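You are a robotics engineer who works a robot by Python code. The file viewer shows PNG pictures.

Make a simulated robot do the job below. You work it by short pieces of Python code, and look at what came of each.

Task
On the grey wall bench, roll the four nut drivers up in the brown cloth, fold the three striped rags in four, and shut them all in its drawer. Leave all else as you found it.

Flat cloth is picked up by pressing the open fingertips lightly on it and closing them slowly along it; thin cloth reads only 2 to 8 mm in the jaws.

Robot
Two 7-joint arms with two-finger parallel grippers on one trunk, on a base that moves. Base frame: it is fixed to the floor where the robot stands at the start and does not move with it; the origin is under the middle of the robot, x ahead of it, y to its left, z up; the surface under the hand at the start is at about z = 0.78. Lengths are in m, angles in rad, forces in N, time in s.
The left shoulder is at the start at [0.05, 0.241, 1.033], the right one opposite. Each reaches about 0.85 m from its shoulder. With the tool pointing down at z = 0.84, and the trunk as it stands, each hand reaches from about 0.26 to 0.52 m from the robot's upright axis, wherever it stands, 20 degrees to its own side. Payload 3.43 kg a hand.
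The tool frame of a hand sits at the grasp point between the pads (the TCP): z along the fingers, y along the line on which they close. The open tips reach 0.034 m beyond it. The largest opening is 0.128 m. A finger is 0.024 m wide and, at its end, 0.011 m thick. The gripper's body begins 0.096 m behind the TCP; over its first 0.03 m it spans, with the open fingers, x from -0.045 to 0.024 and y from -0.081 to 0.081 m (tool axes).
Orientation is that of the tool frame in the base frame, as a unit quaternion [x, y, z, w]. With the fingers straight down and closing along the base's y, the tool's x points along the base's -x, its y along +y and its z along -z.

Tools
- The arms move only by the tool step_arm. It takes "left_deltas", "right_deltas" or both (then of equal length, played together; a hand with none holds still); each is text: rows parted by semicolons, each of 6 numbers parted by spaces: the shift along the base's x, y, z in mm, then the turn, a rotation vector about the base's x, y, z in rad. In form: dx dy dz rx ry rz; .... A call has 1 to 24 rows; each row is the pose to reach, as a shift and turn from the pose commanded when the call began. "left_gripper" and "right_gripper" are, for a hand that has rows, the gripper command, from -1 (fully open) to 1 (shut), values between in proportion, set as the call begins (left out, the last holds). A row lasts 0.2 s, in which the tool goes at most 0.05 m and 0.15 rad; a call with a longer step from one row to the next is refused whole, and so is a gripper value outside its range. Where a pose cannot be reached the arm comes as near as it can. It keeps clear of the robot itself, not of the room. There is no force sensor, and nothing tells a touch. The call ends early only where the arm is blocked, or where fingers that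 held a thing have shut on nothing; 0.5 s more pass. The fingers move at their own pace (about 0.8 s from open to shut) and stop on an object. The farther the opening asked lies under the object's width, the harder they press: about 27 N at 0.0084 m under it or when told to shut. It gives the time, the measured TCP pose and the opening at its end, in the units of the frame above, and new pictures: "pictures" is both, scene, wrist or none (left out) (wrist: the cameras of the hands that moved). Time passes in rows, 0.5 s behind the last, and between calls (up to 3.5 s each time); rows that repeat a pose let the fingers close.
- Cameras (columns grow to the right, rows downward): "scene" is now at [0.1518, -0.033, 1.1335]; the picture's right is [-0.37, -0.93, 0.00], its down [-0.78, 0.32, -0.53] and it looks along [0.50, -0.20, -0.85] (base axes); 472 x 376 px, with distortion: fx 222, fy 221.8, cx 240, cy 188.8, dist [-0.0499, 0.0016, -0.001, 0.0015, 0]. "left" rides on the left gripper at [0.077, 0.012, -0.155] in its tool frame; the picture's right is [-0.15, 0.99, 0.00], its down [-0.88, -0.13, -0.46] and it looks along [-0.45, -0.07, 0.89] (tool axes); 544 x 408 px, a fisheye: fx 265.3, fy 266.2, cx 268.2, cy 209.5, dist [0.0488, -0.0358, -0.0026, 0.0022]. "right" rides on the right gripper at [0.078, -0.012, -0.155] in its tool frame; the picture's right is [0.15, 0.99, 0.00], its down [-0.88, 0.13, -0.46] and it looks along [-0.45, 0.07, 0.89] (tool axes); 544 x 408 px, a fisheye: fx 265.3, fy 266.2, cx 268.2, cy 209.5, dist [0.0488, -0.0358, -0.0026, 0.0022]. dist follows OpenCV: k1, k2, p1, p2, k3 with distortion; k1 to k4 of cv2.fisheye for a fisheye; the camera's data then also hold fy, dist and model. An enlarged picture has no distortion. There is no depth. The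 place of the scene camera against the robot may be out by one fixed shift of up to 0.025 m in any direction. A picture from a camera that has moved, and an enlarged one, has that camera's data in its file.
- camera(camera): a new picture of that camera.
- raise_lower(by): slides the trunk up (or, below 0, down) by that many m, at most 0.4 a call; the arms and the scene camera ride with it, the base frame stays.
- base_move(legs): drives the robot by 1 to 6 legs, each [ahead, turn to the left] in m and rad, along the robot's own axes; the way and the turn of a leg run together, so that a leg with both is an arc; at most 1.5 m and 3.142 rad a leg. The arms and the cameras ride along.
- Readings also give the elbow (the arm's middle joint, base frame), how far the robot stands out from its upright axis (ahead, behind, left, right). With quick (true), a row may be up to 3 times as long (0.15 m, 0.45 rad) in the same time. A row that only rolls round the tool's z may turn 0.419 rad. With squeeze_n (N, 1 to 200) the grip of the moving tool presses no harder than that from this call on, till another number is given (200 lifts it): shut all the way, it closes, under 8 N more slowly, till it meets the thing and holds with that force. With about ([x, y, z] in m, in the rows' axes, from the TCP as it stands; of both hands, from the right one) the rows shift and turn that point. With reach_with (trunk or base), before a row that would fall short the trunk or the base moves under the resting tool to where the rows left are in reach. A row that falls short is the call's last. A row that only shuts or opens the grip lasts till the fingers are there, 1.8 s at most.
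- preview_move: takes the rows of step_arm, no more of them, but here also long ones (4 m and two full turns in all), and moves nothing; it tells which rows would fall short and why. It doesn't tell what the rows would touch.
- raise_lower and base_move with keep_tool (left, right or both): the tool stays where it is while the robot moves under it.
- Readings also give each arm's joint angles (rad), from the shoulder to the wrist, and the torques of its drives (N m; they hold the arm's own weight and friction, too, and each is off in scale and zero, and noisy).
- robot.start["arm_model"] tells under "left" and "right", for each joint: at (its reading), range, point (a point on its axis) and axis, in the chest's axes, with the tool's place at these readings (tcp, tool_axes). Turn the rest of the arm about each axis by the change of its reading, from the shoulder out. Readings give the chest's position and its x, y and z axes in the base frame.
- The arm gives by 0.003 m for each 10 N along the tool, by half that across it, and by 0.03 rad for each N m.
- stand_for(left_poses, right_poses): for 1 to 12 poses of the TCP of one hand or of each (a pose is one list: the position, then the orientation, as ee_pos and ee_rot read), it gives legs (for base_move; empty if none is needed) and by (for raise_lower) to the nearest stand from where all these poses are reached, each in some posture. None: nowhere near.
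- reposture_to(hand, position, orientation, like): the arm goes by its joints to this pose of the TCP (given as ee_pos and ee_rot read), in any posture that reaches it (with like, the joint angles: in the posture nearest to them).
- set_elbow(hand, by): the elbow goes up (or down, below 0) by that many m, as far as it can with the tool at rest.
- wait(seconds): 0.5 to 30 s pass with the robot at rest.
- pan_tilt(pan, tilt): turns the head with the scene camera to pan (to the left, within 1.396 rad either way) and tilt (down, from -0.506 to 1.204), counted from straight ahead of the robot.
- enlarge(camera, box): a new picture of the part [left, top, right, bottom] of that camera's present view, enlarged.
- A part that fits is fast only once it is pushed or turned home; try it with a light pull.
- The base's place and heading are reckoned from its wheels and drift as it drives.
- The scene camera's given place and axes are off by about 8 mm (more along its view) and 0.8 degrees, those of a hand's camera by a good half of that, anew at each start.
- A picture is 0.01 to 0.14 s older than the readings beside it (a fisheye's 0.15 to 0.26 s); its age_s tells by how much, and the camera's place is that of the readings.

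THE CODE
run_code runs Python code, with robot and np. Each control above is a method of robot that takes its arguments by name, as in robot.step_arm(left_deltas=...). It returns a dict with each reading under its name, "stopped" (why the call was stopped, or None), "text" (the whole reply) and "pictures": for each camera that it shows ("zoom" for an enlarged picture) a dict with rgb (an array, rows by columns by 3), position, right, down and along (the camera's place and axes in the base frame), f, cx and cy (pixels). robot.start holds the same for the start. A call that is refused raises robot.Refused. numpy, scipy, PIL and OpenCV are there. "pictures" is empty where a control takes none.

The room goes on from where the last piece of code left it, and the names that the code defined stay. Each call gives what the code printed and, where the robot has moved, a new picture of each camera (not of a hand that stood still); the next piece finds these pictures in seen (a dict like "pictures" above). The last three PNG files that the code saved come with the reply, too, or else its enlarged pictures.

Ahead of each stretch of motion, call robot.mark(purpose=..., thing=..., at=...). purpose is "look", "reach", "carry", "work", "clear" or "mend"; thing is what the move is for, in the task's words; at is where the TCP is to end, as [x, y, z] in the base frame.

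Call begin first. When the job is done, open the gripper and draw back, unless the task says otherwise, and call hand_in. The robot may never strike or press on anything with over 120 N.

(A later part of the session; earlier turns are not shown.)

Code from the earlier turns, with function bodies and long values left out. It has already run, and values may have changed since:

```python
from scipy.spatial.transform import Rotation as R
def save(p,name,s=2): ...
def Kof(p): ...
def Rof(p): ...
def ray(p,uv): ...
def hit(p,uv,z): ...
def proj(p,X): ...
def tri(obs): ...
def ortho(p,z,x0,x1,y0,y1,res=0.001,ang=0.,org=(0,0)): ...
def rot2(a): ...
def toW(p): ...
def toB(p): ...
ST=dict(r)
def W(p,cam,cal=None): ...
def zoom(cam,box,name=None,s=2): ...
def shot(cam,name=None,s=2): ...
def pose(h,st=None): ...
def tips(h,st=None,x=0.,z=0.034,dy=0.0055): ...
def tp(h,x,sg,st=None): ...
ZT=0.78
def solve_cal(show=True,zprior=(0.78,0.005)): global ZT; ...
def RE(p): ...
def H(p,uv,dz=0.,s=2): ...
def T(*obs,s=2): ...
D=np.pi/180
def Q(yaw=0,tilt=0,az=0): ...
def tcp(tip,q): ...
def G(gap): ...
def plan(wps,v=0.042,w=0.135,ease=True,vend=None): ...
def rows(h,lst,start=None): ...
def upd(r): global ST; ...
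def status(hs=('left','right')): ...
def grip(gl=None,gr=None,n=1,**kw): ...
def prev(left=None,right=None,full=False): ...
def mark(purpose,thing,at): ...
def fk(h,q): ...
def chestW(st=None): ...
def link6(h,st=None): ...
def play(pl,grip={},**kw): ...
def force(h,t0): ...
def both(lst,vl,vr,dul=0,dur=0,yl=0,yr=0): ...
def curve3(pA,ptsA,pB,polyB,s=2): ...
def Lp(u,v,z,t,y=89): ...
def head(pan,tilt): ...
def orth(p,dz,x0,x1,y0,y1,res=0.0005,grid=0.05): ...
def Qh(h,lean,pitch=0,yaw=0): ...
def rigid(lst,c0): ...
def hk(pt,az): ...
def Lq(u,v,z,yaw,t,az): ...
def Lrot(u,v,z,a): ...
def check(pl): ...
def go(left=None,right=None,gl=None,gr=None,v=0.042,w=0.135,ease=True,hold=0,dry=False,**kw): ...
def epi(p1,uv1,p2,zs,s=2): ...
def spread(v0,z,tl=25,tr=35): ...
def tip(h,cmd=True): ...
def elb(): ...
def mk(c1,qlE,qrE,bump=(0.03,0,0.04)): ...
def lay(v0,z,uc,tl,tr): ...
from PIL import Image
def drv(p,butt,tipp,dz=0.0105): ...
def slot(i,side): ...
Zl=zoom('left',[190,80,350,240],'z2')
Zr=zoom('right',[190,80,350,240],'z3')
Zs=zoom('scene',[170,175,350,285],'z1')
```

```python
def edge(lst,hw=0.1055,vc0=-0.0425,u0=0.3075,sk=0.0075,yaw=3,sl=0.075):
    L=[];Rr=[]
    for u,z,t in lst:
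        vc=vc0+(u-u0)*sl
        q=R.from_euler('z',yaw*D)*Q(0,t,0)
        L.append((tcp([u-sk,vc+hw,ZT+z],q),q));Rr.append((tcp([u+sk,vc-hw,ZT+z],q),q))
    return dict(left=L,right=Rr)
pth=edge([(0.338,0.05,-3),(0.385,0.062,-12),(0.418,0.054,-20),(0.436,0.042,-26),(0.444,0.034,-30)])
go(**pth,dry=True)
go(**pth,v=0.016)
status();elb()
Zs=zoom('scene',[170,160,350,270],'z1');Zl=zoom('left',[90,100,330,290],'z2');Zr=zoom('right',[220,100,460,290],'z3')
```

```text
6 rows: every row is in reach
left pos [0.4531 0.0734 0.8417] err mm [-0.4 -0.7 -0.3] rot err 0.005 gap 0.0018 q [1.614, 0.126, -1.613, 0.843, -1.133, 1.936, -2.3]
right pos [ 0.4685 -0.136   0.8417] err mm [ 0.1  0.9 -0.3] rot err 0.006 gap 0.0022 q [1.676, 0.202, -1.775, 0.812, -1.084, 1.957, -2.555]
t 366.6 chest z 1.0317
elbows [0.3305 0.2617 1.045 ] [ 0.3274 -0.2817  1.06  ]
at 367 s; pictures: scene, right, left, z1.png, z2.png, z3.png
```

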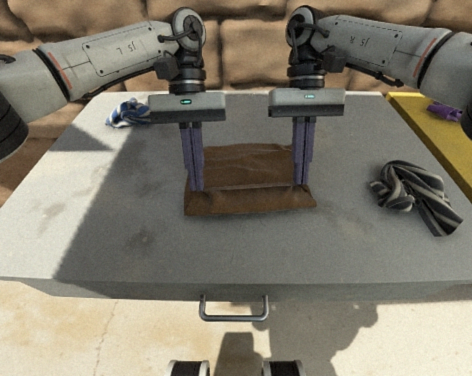

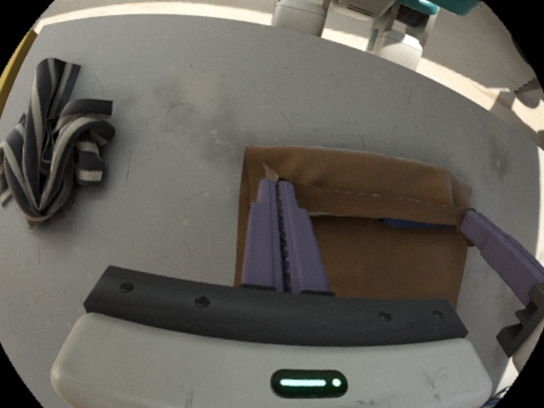

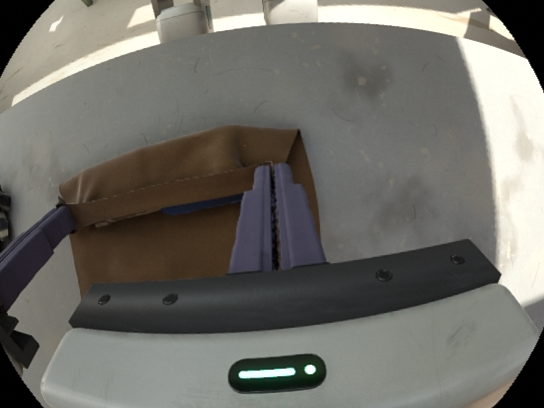

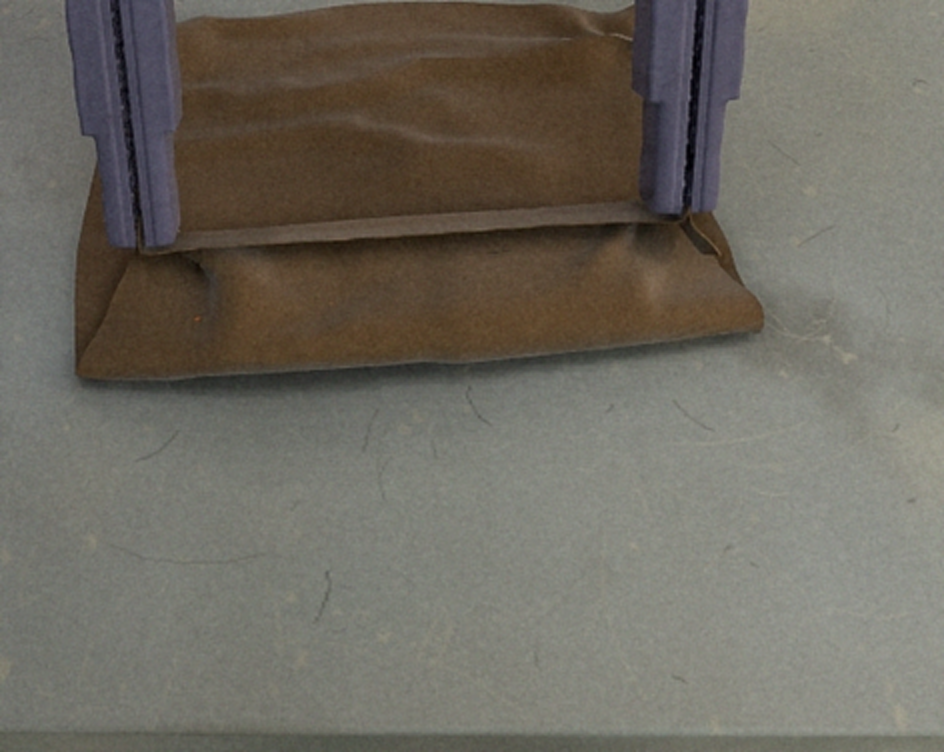

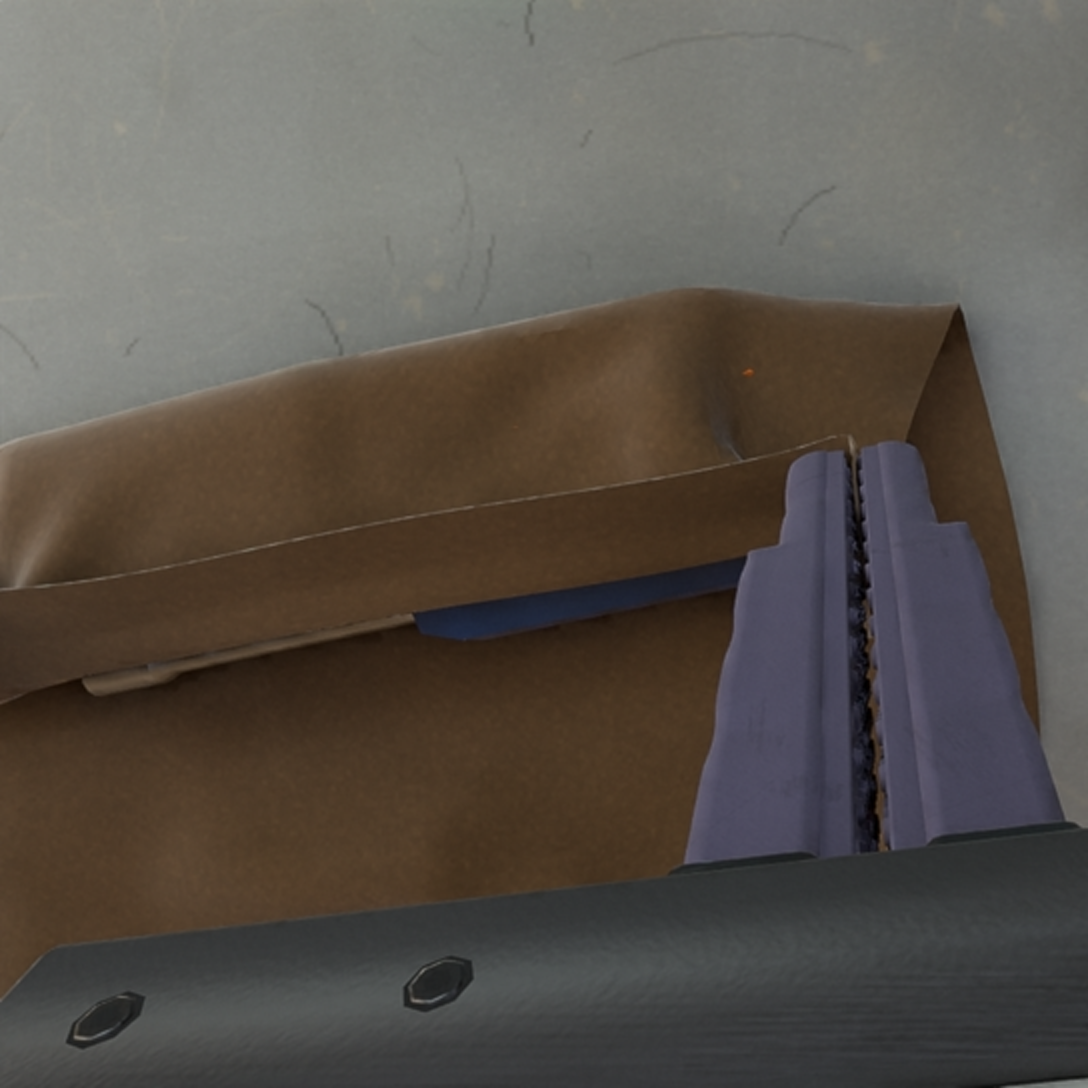

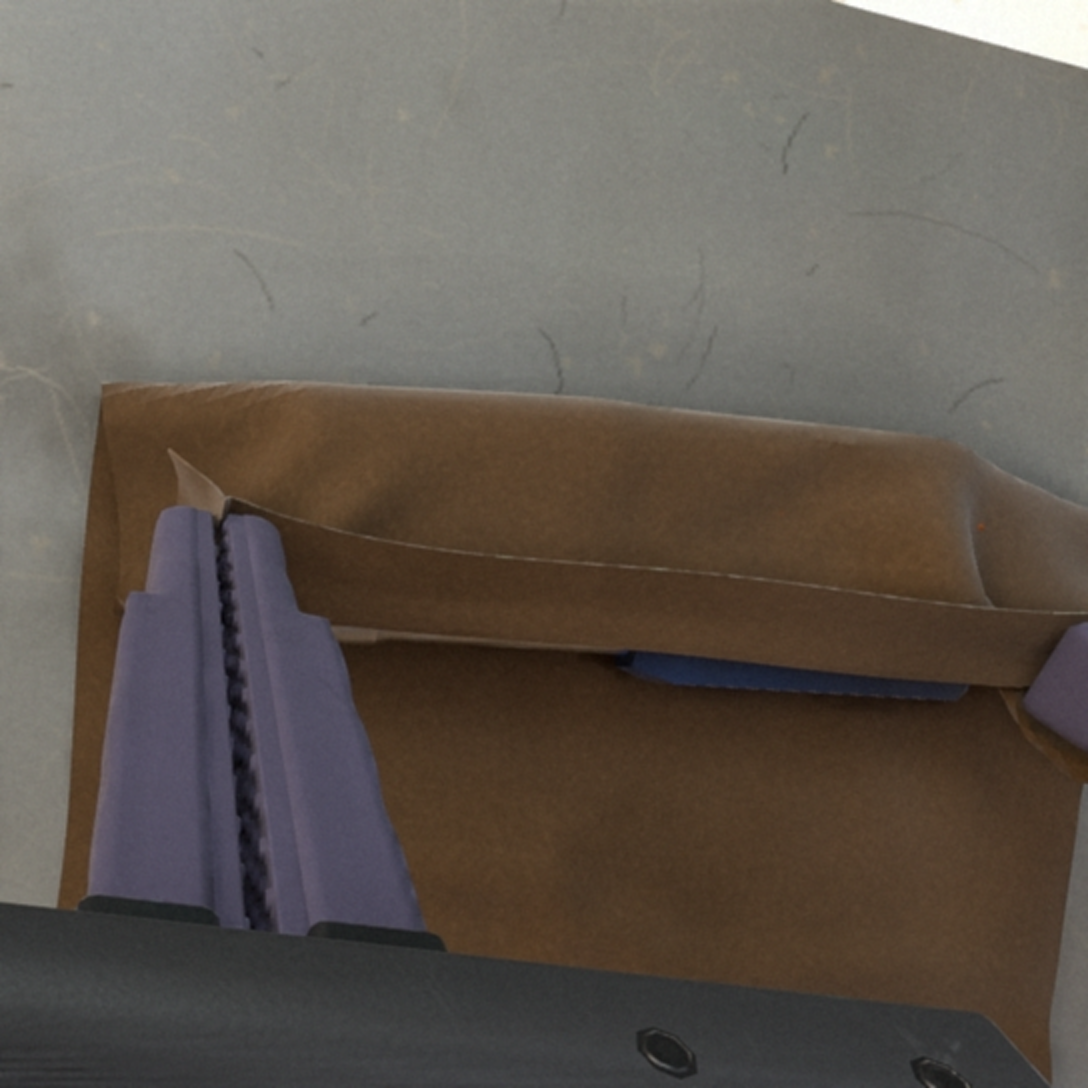

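```python
print('blue neck',T((Zl,(417,622)),(Zr,(620,660))))
print('blue tip',H(Zl,(88,688),0.0115),'blue far',H(Zl,(600,620),0.011),H(Zr,(900,697),0.011), 'butt',H(Zr,(965,690),0.012))
print('orange dot',T((Zl,(749,372)),(Zr,(981,524)),(Zs,(197,319))))
print('fold ends',T((Zl,(958,305)),(Zs,(78,376))),T((Zr,(104,384)),(Zs,(762,325))))
for uv in ((200,378),(430,362),(620,345)): print('near side',H(Zs,uv,0.006))
im=orth(zoom('scene',[160,130,350,250]),0.012,0.35,0.66,-0.22,0.16,res=0.0004);Image.fromarray(im).save('o.png')
```

```text
blue neck (array([ 0.4528, -0.0305,  0.7898]), [0.0006904084224991841, 0.0006904084224992234])
blue tip [[ 0.4614 -0.1099  0.7901]] blue far [[0.4548 0.0115 0.7896]] [[0.4491 0.044  0.7896]] butt [[0.4443 0.0603 0.7906]]
orange dot (array([0.405 , 0.0504, 0.7999]), [0.00022751258534686101, 0.0006385254838120256, 0.0005238755500738333])
fold ends (array([0.3901, 0.0964, 0.7848]), [0.00014955876193651396, 0.000149558761936482]) (array([ 0.4113, -0.1673,  0.7862]), [0.00021597262974385741, 0.00021597262974389582])
near side [[0.3891 0.0499 0.7846]]
near side [[ 0.3958 -0.0373  0.7846]]
near side [[ 0.4033 -0.1109  0.7846]]
at 367 s; pictures: o.png
```

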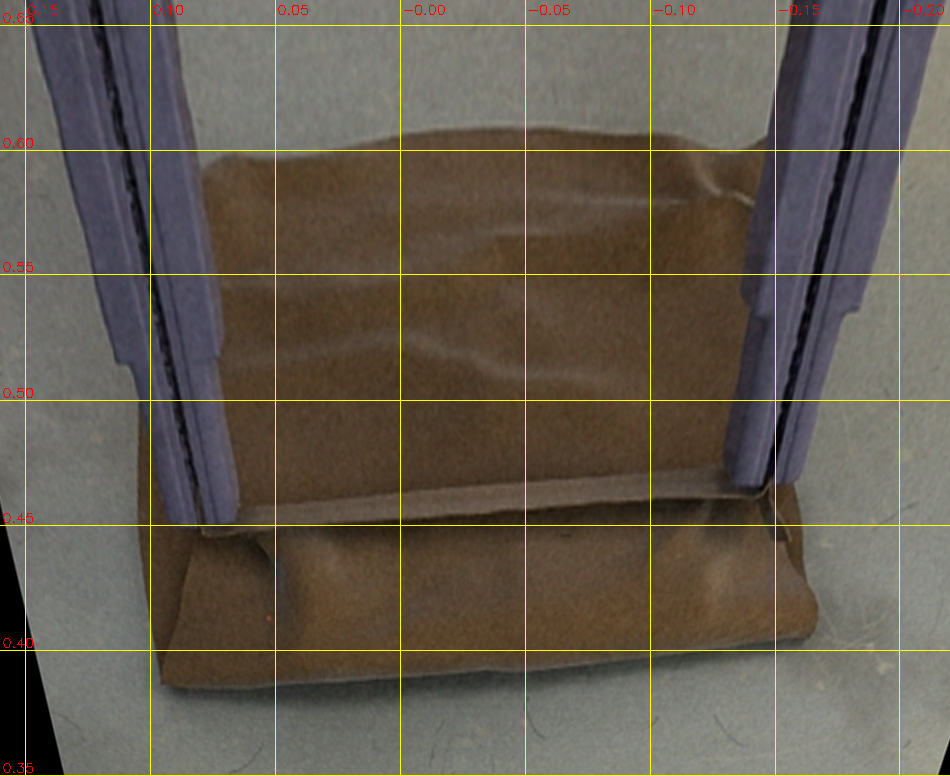

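```python
go(**edge([(0.447,0.031,-30)]),v=0.01)
grip(gl=0.028,gr=0.028)
mark('reach','far edge of the brown cloth',[0.60,-0.12,ZT+0.07])
pth=edge([(0.478,0.033,-25),(0.53,0.05,-8)])
pth['left'].append(Lq(0.595,0.078,0.04,0,10,0));pth['right'].append(Lq(0.60,-0.122,0.04,0,10,0))
go(**pth,v=[0.02,0.04,0.04])
status();elb()
Zs=zoom('scene',[170,130,350,240],'z1');Zl=zoom('left',[130,20,370,260],'z2');Zr=zoom('right',[180,20,420,260],'z3')
```

```text
left pos [0.5895 0.078  0.8519] err mm [ 0.4 -0.  -0.2] rot err 0.005 gap 0.0277 q [1.728, 0.182, -1.688, 0.995, -1.522, 1.461, -2.335]
right pos [ 0.5943 -0.1219  0.8519] err mm [ 0.3  0.1 -0.2] rot err 0.002 gap 0.0281 q [1.803, 0.286, -1.836, 1.058, -1.4, 1.382, -2.395]
t 370.3 chest z 1.0319
elbows [0.3259 0.2804 1.078 ] [ 0.3176 -0.3075  1.096 ]
at 370 s; pictures: scene, right, left, z1.png, z2.png, z3.png
```

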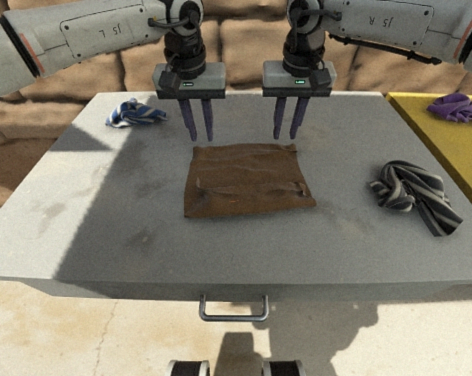

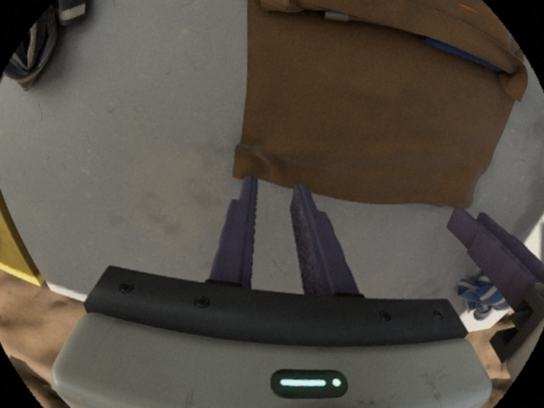

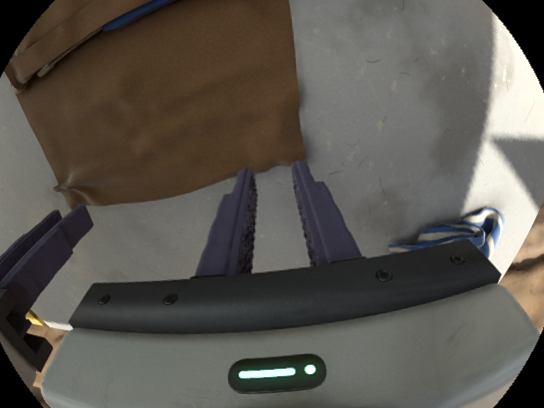

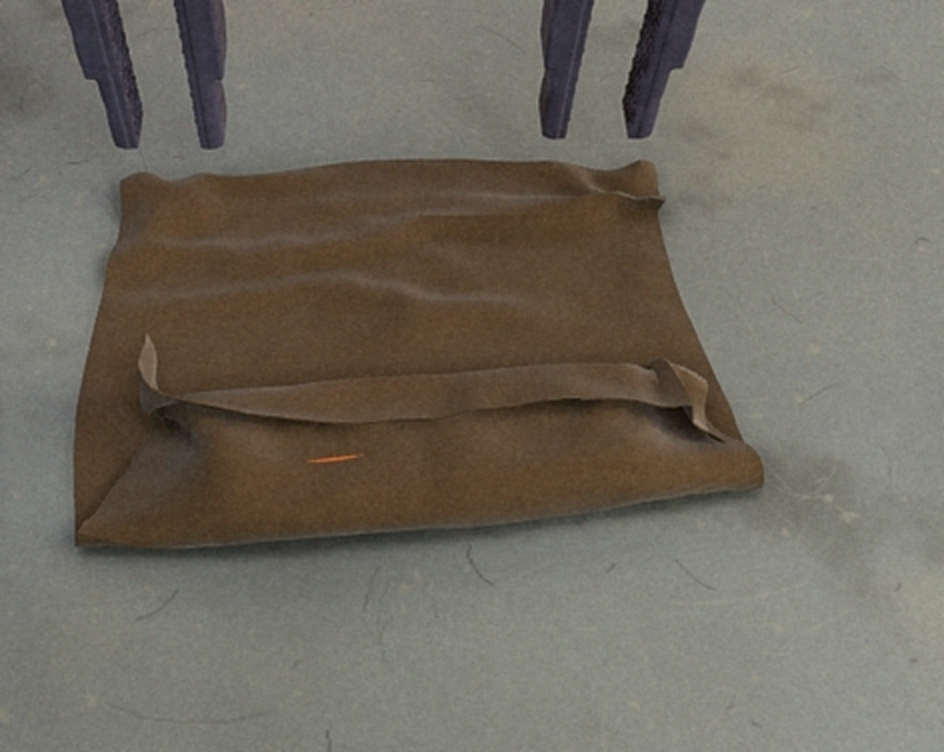

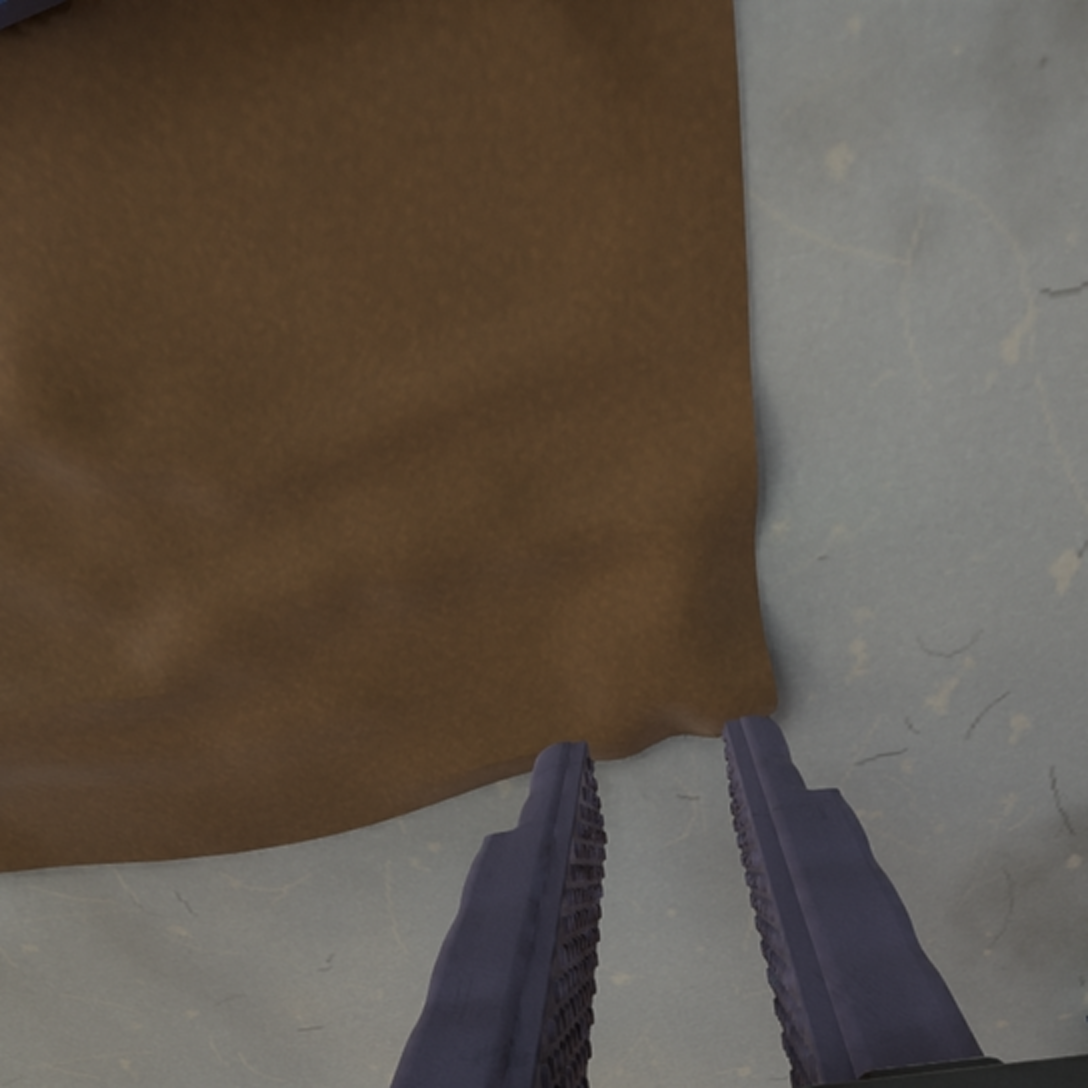

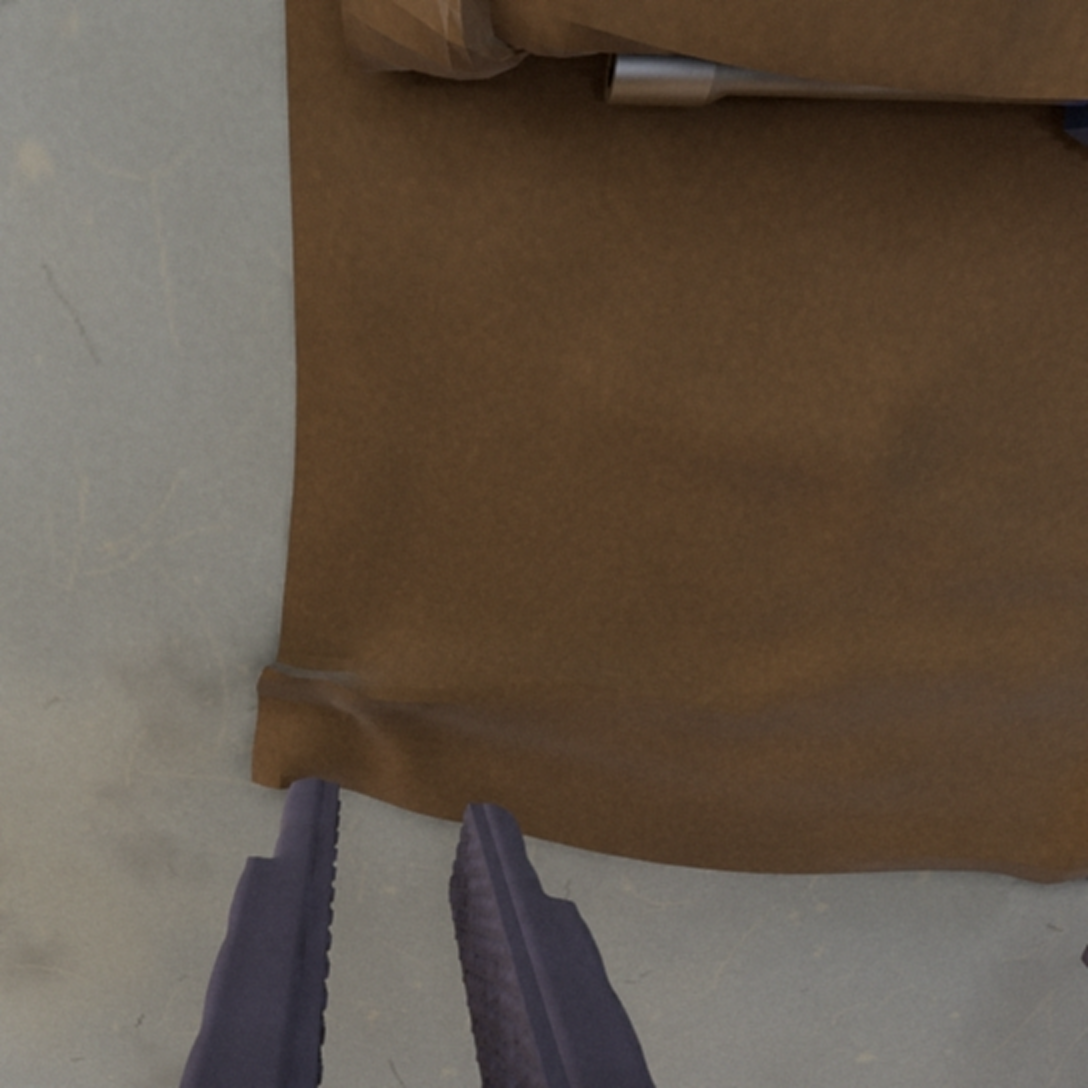

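```python
print('C',T((Zl,(777,710)),(Zs,(121,180))),'A',T((Zr,(253,781)),(Zs,(653,163))), 'ridge',T((Zr,(260,680)),(Zs,(665,201))))
for uv in ((400,818),(530,772),(620,760),(690,735)): print('L',H(Zl,uv,0.002))
for uv in ((340,787),(460,820),(600,852),(780,873)): print('R',H(Zr,uv,0.002))
print('blue tip',H(Zr,(608,80),0.0115), 'neck',H(Zr,(1070,115),0.0115))
im=orth(Zs,0.002,0.35,0.66,-0.22,0.16,res=0.0004);Image.fromarray(im).save('o.png')
```

```text
C (array([0.6004, 0.1079, 0.785 ]), [0.0004562767275619637, 0.00045627672756207535]) A (array([ 0.6116, -0.1578,  0.7846]), [0.0003605784984612839, 0.0003605784984613187]) ridge (array([ 0.5829, -0.1586,  0.7842]), [4.160529836408878e-05, 4.160529836411162e-05])
L [[0.6184 0.0055 0.7806]]
L [[0.6102 0.043  0.7806]]
L [[0.6106 0.0667 0.7806]]
L [[0.6063 0.0855 0.7806]]
R [[ 0.6119 -0.1351  0.7806]]
R [[ 0.6168 -0.101   0.7806]]
R [[ 0.6207 -0.0599  0.7806]]
R [[ 0.6192 -0.0073  0.7806]]
blue tip [[ 0.4645 -0.1092  0.7901]] neck [[ 0.4569 -0.0314  0.7901]]
at 370 s; pictures: o.png
```

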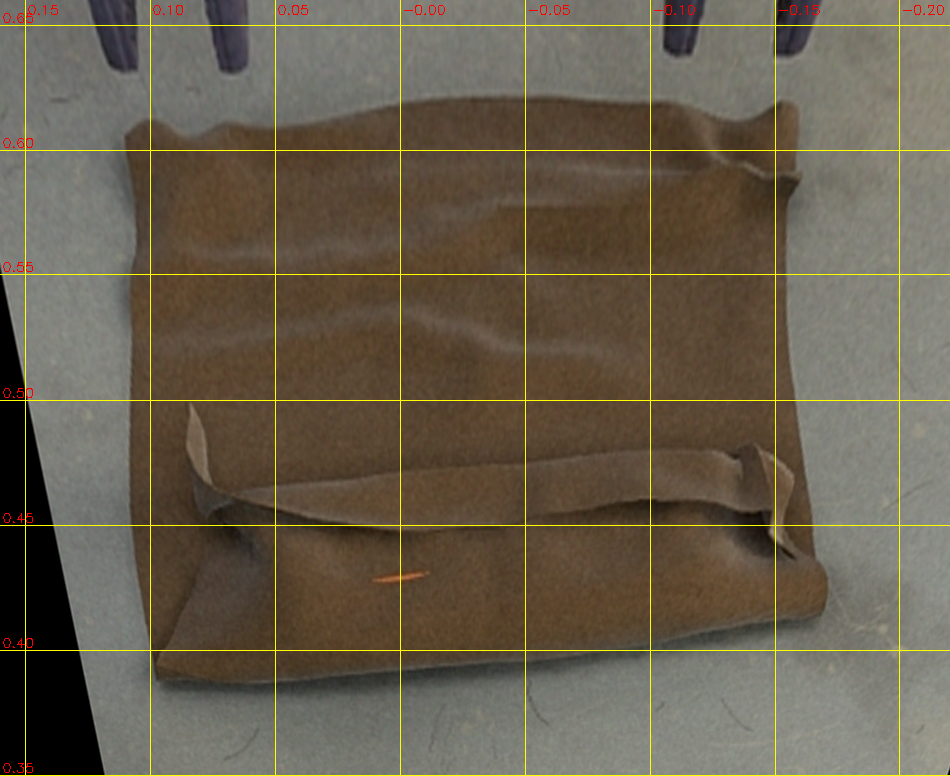

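```python
def wrap(phis,tilts,ub,L,v0,dv,r=0.0135,pull=0.008):
    out=[]
    for ph,t in zip(phis,tilts):
        f=min(1,ph/90);p=ph*D;Le=L+pull*f
        e=np.array([ub-pull*f,r])+r*np.array([np.sin(p),-np.cos(p)])+(Le-r*p)*np.array([np.cos(p),np.sin(p)])
        c=e+0.012*np.array([np.cos(t*D),np.sin(t*D)])
        out.append(Lq(c[0],v0+dv*ph/170,c[1],0,t,0))
    return out
phis=[25,55,85,115,145,168];tilts=[10,18,27,35,42,42]
WL=wrap(phis,tilts,0.446,0.155,0.0765,-0.012);WR=wrap(phis,tilts,0.466,0.142,-0.1265,-0.012)
for a,b in zip(WL,WR): print(a[0]+a[1].apply([0,0,0.034])-[0,0,ZT],b[0]+b[1].apply([0,0,0.034])-[0,0,ZT])
pl_=Lq(0.602,0.078,0.0014,0,7,0);pr_=Lq(0.608,-0.128,0.0014,0,7,0)
go(left=[pl_]+WL,right=[pr_]+WR,dry=True)
```

```text
[0.5985 0.0747 0.0673] [ 0.6067 -0.1283  0.0618]
[0.5479 0.0726 0.1298] [ 0.5604 -0.1304  0.1192]
[0.475  0.0705 0.1598] [ 0.4939 -0.1325  0.1468]
[0.4026 0.0684 0.1493] [ 0.4281 -0.1346  0.1375]
[0.3491 0.0663 0.1065] [ 0.3798 -0.1367  0.099 ]
[0.329  0.0646 0.0604] [ 0.3617 -0.1384  0.0577]
13 rows: left hand would fall short: row 12, 13 (row 12: joint 4 at its end (1 is at the shoulder); short by 0.006 m and 0.0 rad; the last pose is in reach with the trunk moved by 0.15 m; with reach_with the robot looks for a place from which the rows are in reach)
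right hand would fall short: row 11, 12, 13 (row 11: joint 4 at its end (1 is at the shoulder); short by 0.007 m and 0.017 rad; the last pose is in reach with the trunk moved by -0.15 m; with reach_with the robot looks for a place from which the rows are in reach)
at 370 s; pictures: scene
```

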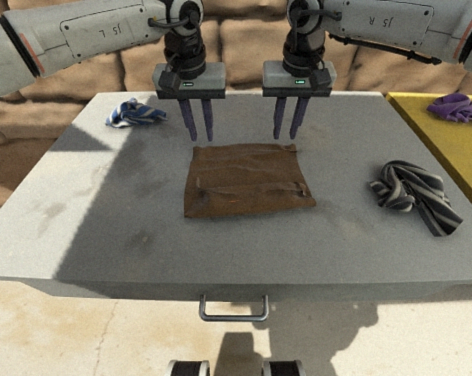

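```python
for te in (32,27,22):
    tilts=[10,18,26,30,te,te]
    WL=wrap(phis,tilts,0.446,0.155,0.0765,-0.012);WR=wrap(phis,tilts,0.466,0.142,-0.1265,-0.012)
    print(te);go(left=[pl_]+WL,right=[pr_]+WR,dry=True)
mark('work','brown cloth, far edge around the nut drivers',pl_[0])
go(left=[pl_],right=[pr_],gl=0.04,gr=0.04,v=0.02)
status()
grip(gl=0,gr=0,squeeze_n=12)
print(ST['left_finger_gap'],ST['right_finger_gap'])
go(left=[Lq(0.602,0.076,0.025,0,8,0)],right=[Lq(0.608,-0.126,0.025,0,8,0)],gl=0,gr=0,squeeze_n=200,v=0.02)
status()
Zs=zoom('scene',[170,120,350,230],'z1')
```

```text
32
13 rows: every row is in reach
27
13 rows: every row is in reach
22
13 rows: every row is in reach
left pos [0.5977 0.0782 0.817 ] err mm [-0.2  0.2  3.3] rot err 0.005 gap 0.04 q [1.656, 0.12, -1.696, 0.848, -1.515, 1.447, -2.419]
right pos [ 0.6034 -0.1276  0.8162] err mm [-0.5  0.4  2.5] rot err 0.003 gap 0.04 q [1.719, 0.236, -1.838, 0.913, -1.388, 1.381, -2.485]
t 371.4 chest z 1.0322
0.0018 0.0014
NOTE ['stopped in row 2 (right hand): the held thing left the tool; the commanded pose is now the measured one']
STOPPED stopped in row 2 (right hand): the held thing left the tool; the commanded pose is now the measured one
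left pos [0.5974 0.0762 0.8371] err mm [ 0.1  0.2 -0.1] rot err 0.005 gap 0.0018 q [1.691, 0.126, -1.684, 0.867, -1.508, 1.47, -2.407]
right pos [ 0.6031 -0.126   0.8373] err mm [-0.1  0.   0.1] rot err 0.005 gap 0.0 q [1.758, 0.248, -1.827, 0.946, -1.391, 1.4, -2.464]
t 375.5 chest z 1.0318
Traceback (most recent call last):
  File "code119", line 10, in <module>
    go(left=[Lq(0.602,0.076,0.025,0,8,0)],right=[Lq(0.608,-0.126,0.025,0,8,0)],gl=0,gr=0,squeeze_n=200,v=0.02)
    ~~^^^^^^^^^^^^^^^^^^^^^^^^^^^^^^^^^^^^^^^^^^^^^^^^^^^^^^^^^^^^^^^^^^^^^^^^^^^^^^^^^^^^^^^^^^^^^^^^^^^^^^^^
  File "code77", line 14, in go
    return play(pl,{h:g for h,g in(('left',gl),('right',gr)) if g is not None},**kw)
  File "code15", line 15, in play
    raise RuntimeError('stopped')
RuntimeError: stopped
at 376 s; pictures: scene, right, left
```

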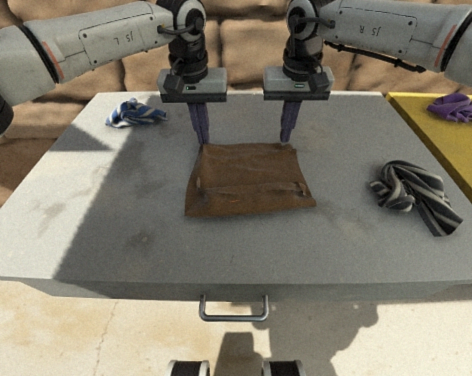

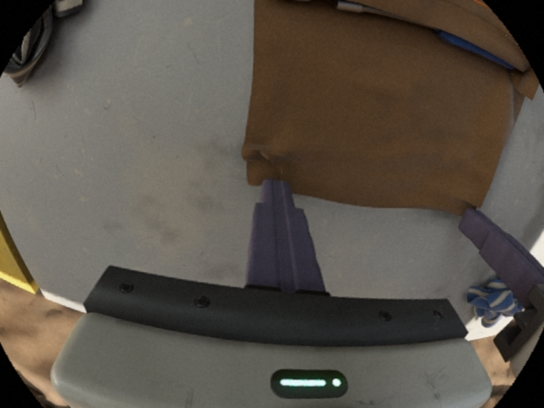

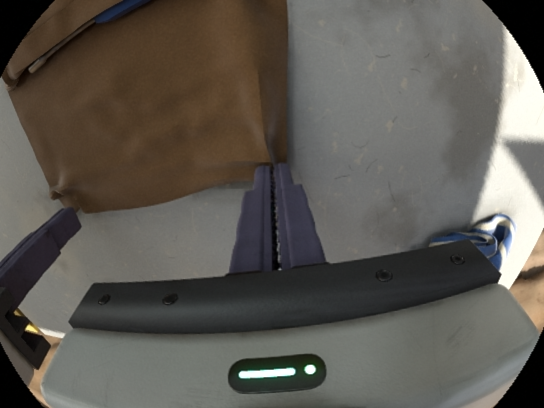

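```python
Zs=zoom('scene',[255,125,325,180],'z1');Zr=zoom('right',[215,110,335,230],'z3');Zl=zoom('left',[30,160,130,240],'z2')
```

```text
at 376 s; pictures: z1.png, z3.png, z2.png
```

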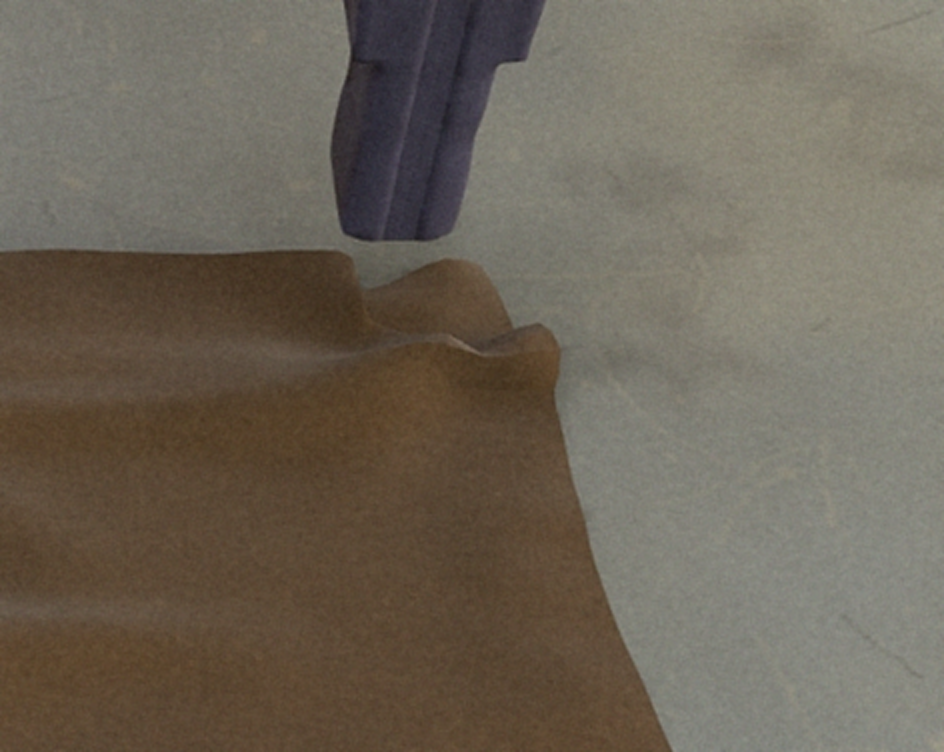

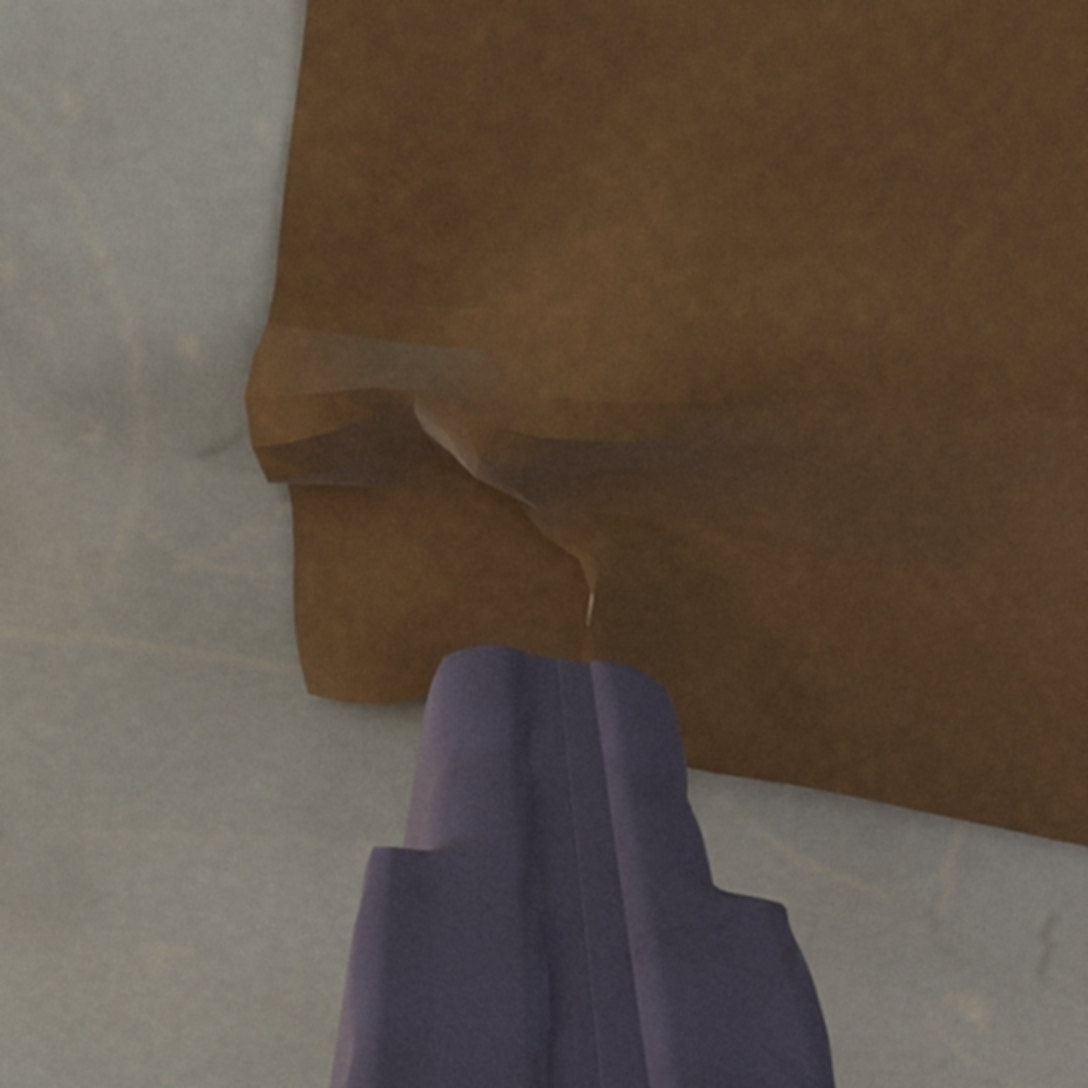

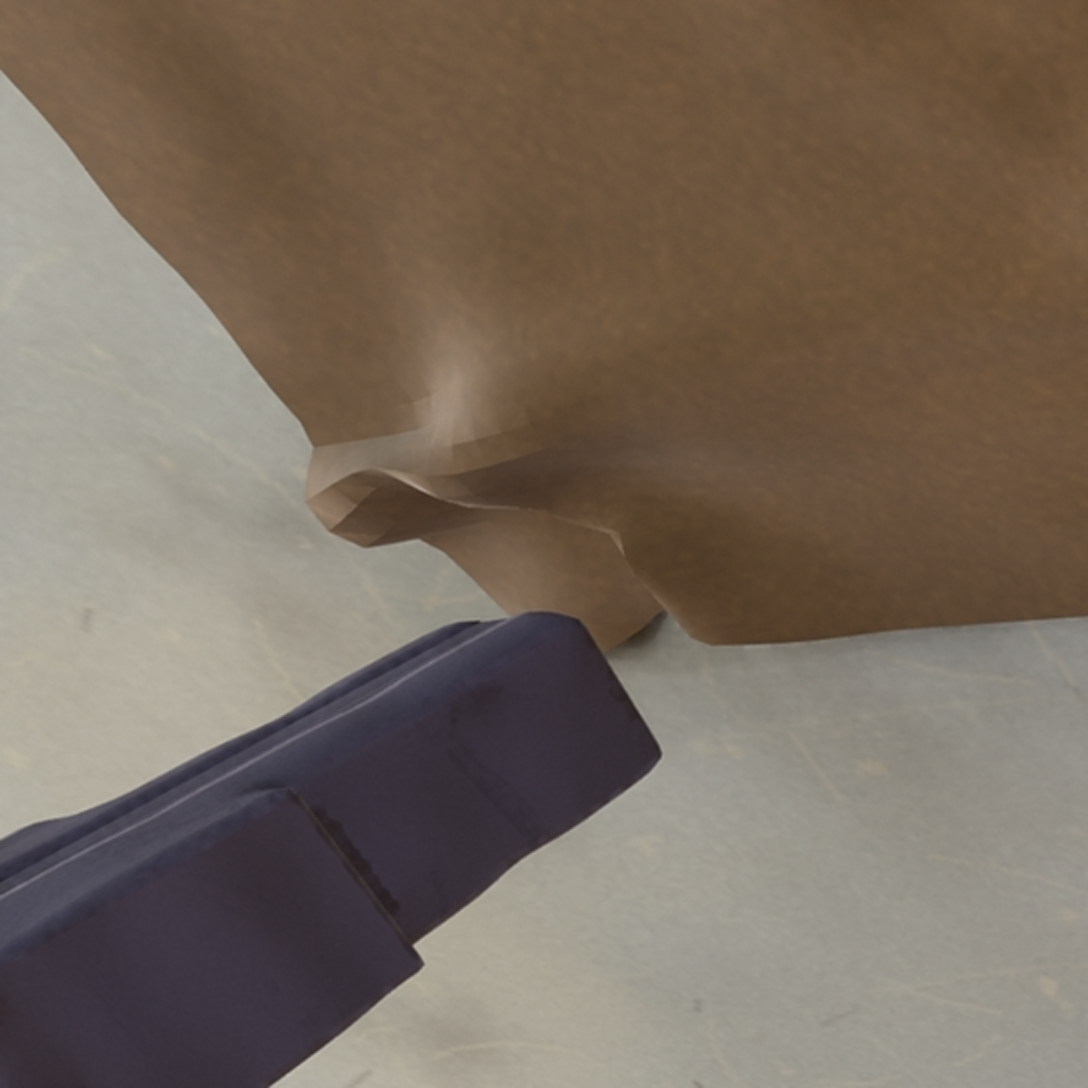

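```python
print(T((Zr,(308,693)),(Zs,(483,268))),T((Zs,(348,255)),(Zl,(710,645))),H(Zr,(800,787),0.002))
mark('mend','far right corner of the brown cloth',[0.6,-0.12,ZT+0.035])
go(right=[Lq(0.603,-0.119,0.016,0,6,0)],gr=0.042,v=0.02,hold=1)
go(right=[Lq(0.6025,-0.119,0.002,0,6,0)],v=0.02)
status(['right'])
grip(gr=0,squeeze_n=12)
print(ST['right_finger_gap'])
go(right=[Lq(0.603,-0.117,0.025,0,8,0)],gr=0,squeeze_n=200,v=0.02)
status()
Zs=zoom('scene',[170,120,350,230],'z1');Zr=zoom('right',[215,110,335,230],'z3')
```

```text
(array([ 0.6171, -0.1479,  0.78  ]), [0.0005236651623799835, 0.0005236651623799861]) (array([ 0.6163, -0.1212,  0.7839]), [0.00022783094158154076, 0.00022783094158167119]) [[ 0.6198 -0.0956  0.7806]]
right pos [ 0.5992 -0.1184  0.816 ] err mm [0.2 0.6 1.6] rot err 0.003 gap 0.0418 q [1.716, 0.213, -1.829, 0.895, -1.382, 1.403, -2.48]
t 377.0 chest z 1.032
0.0022
left pos [0.5976 0.0757 0.837 ] err mm [ 0.2 -0.6 -0.1] rot err 0.002 gap 0.0018 q [1.689, 0.127, -1.682, 0.866, -1.506, 1.468, -2.407]
right pos [ 0.5974 -0.1149  0.8368] err mm [-0.9  2.1 -0.4] rot err 0.006 gap 0.0022 q [1.758, 0.236, -1.819, 0.96, -1.391, 1.405, -2.438]
t 380.7 chest z 1.0319
at 381 s; pictures: scene, right, z1.png, z3.png
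```

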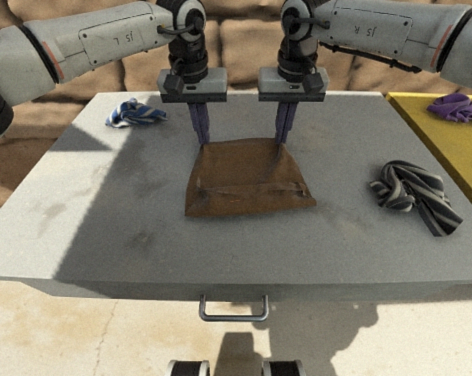

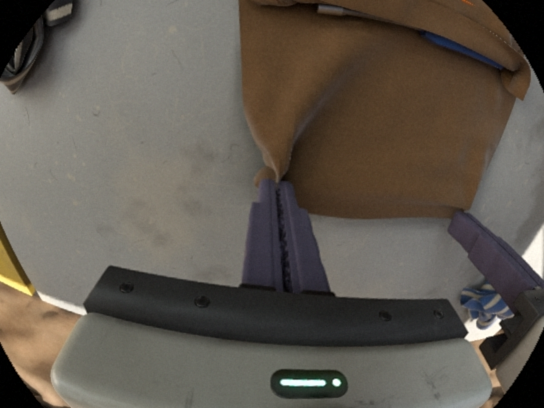

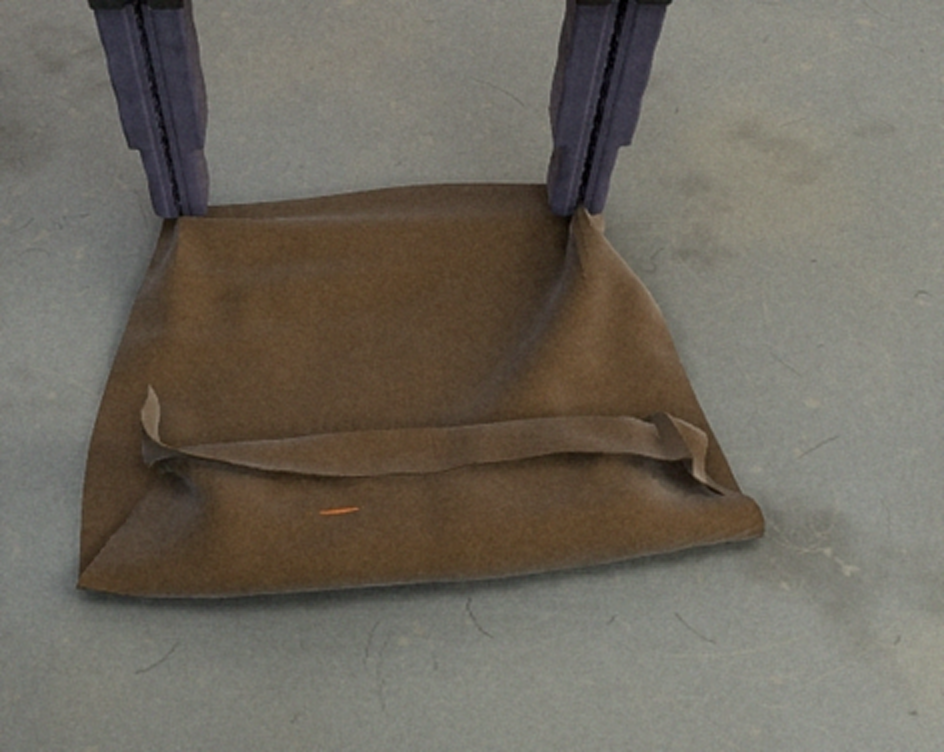

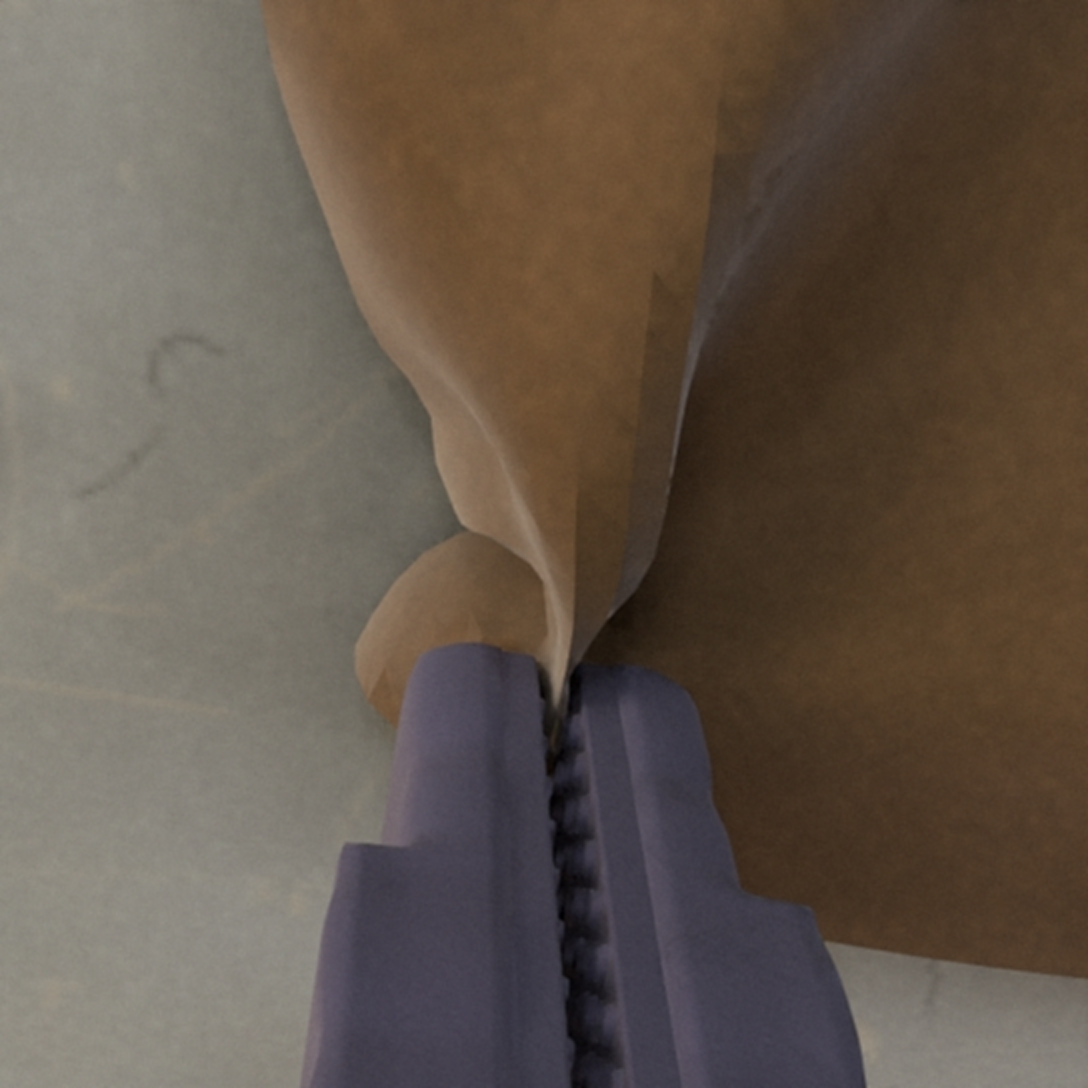

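```python
tilts=[10,18,26,30,32,32]
WL=wrap(phis,tilts,0.446,0.152,0.0755,-0.014);WR=wrap(phis,tilts,0.466,0.137,-0.114,-0.014)
mark('work','brown cloth, far edge around the nut drivers',WR[-1][0])
go(left=WL[:3],right=WR[:3],v=0.025)
status()
Zs=zoom('scene',[160,90,350,240],'z1');Zr=zoom('right',[200,40,440,280],'z3');Zl=zoom('left',[100,40,340,280],'z2')
```

```text
left pos [0.4597 0.0681 0.9652] err mm [-0.2 -0.4 -0.5] rot err 0.008 gap 0.0018 q [2.002, 0.45, -1.597, 1.831, -1.604, 1.534, -1.763]
right pos [ 0.4774 -0.1205  0.9515] err mm [-1.2  0.5  0.7] rot err 0.005 gap 0.0022 q [2.105, 0.595, -1.787, 1.871, -1.557, 1.386, -1.871]
t 383.1 chest z 1.0326
at 383 s; pictures: scene, right, left, z1.png, z3.png, z2.png
```

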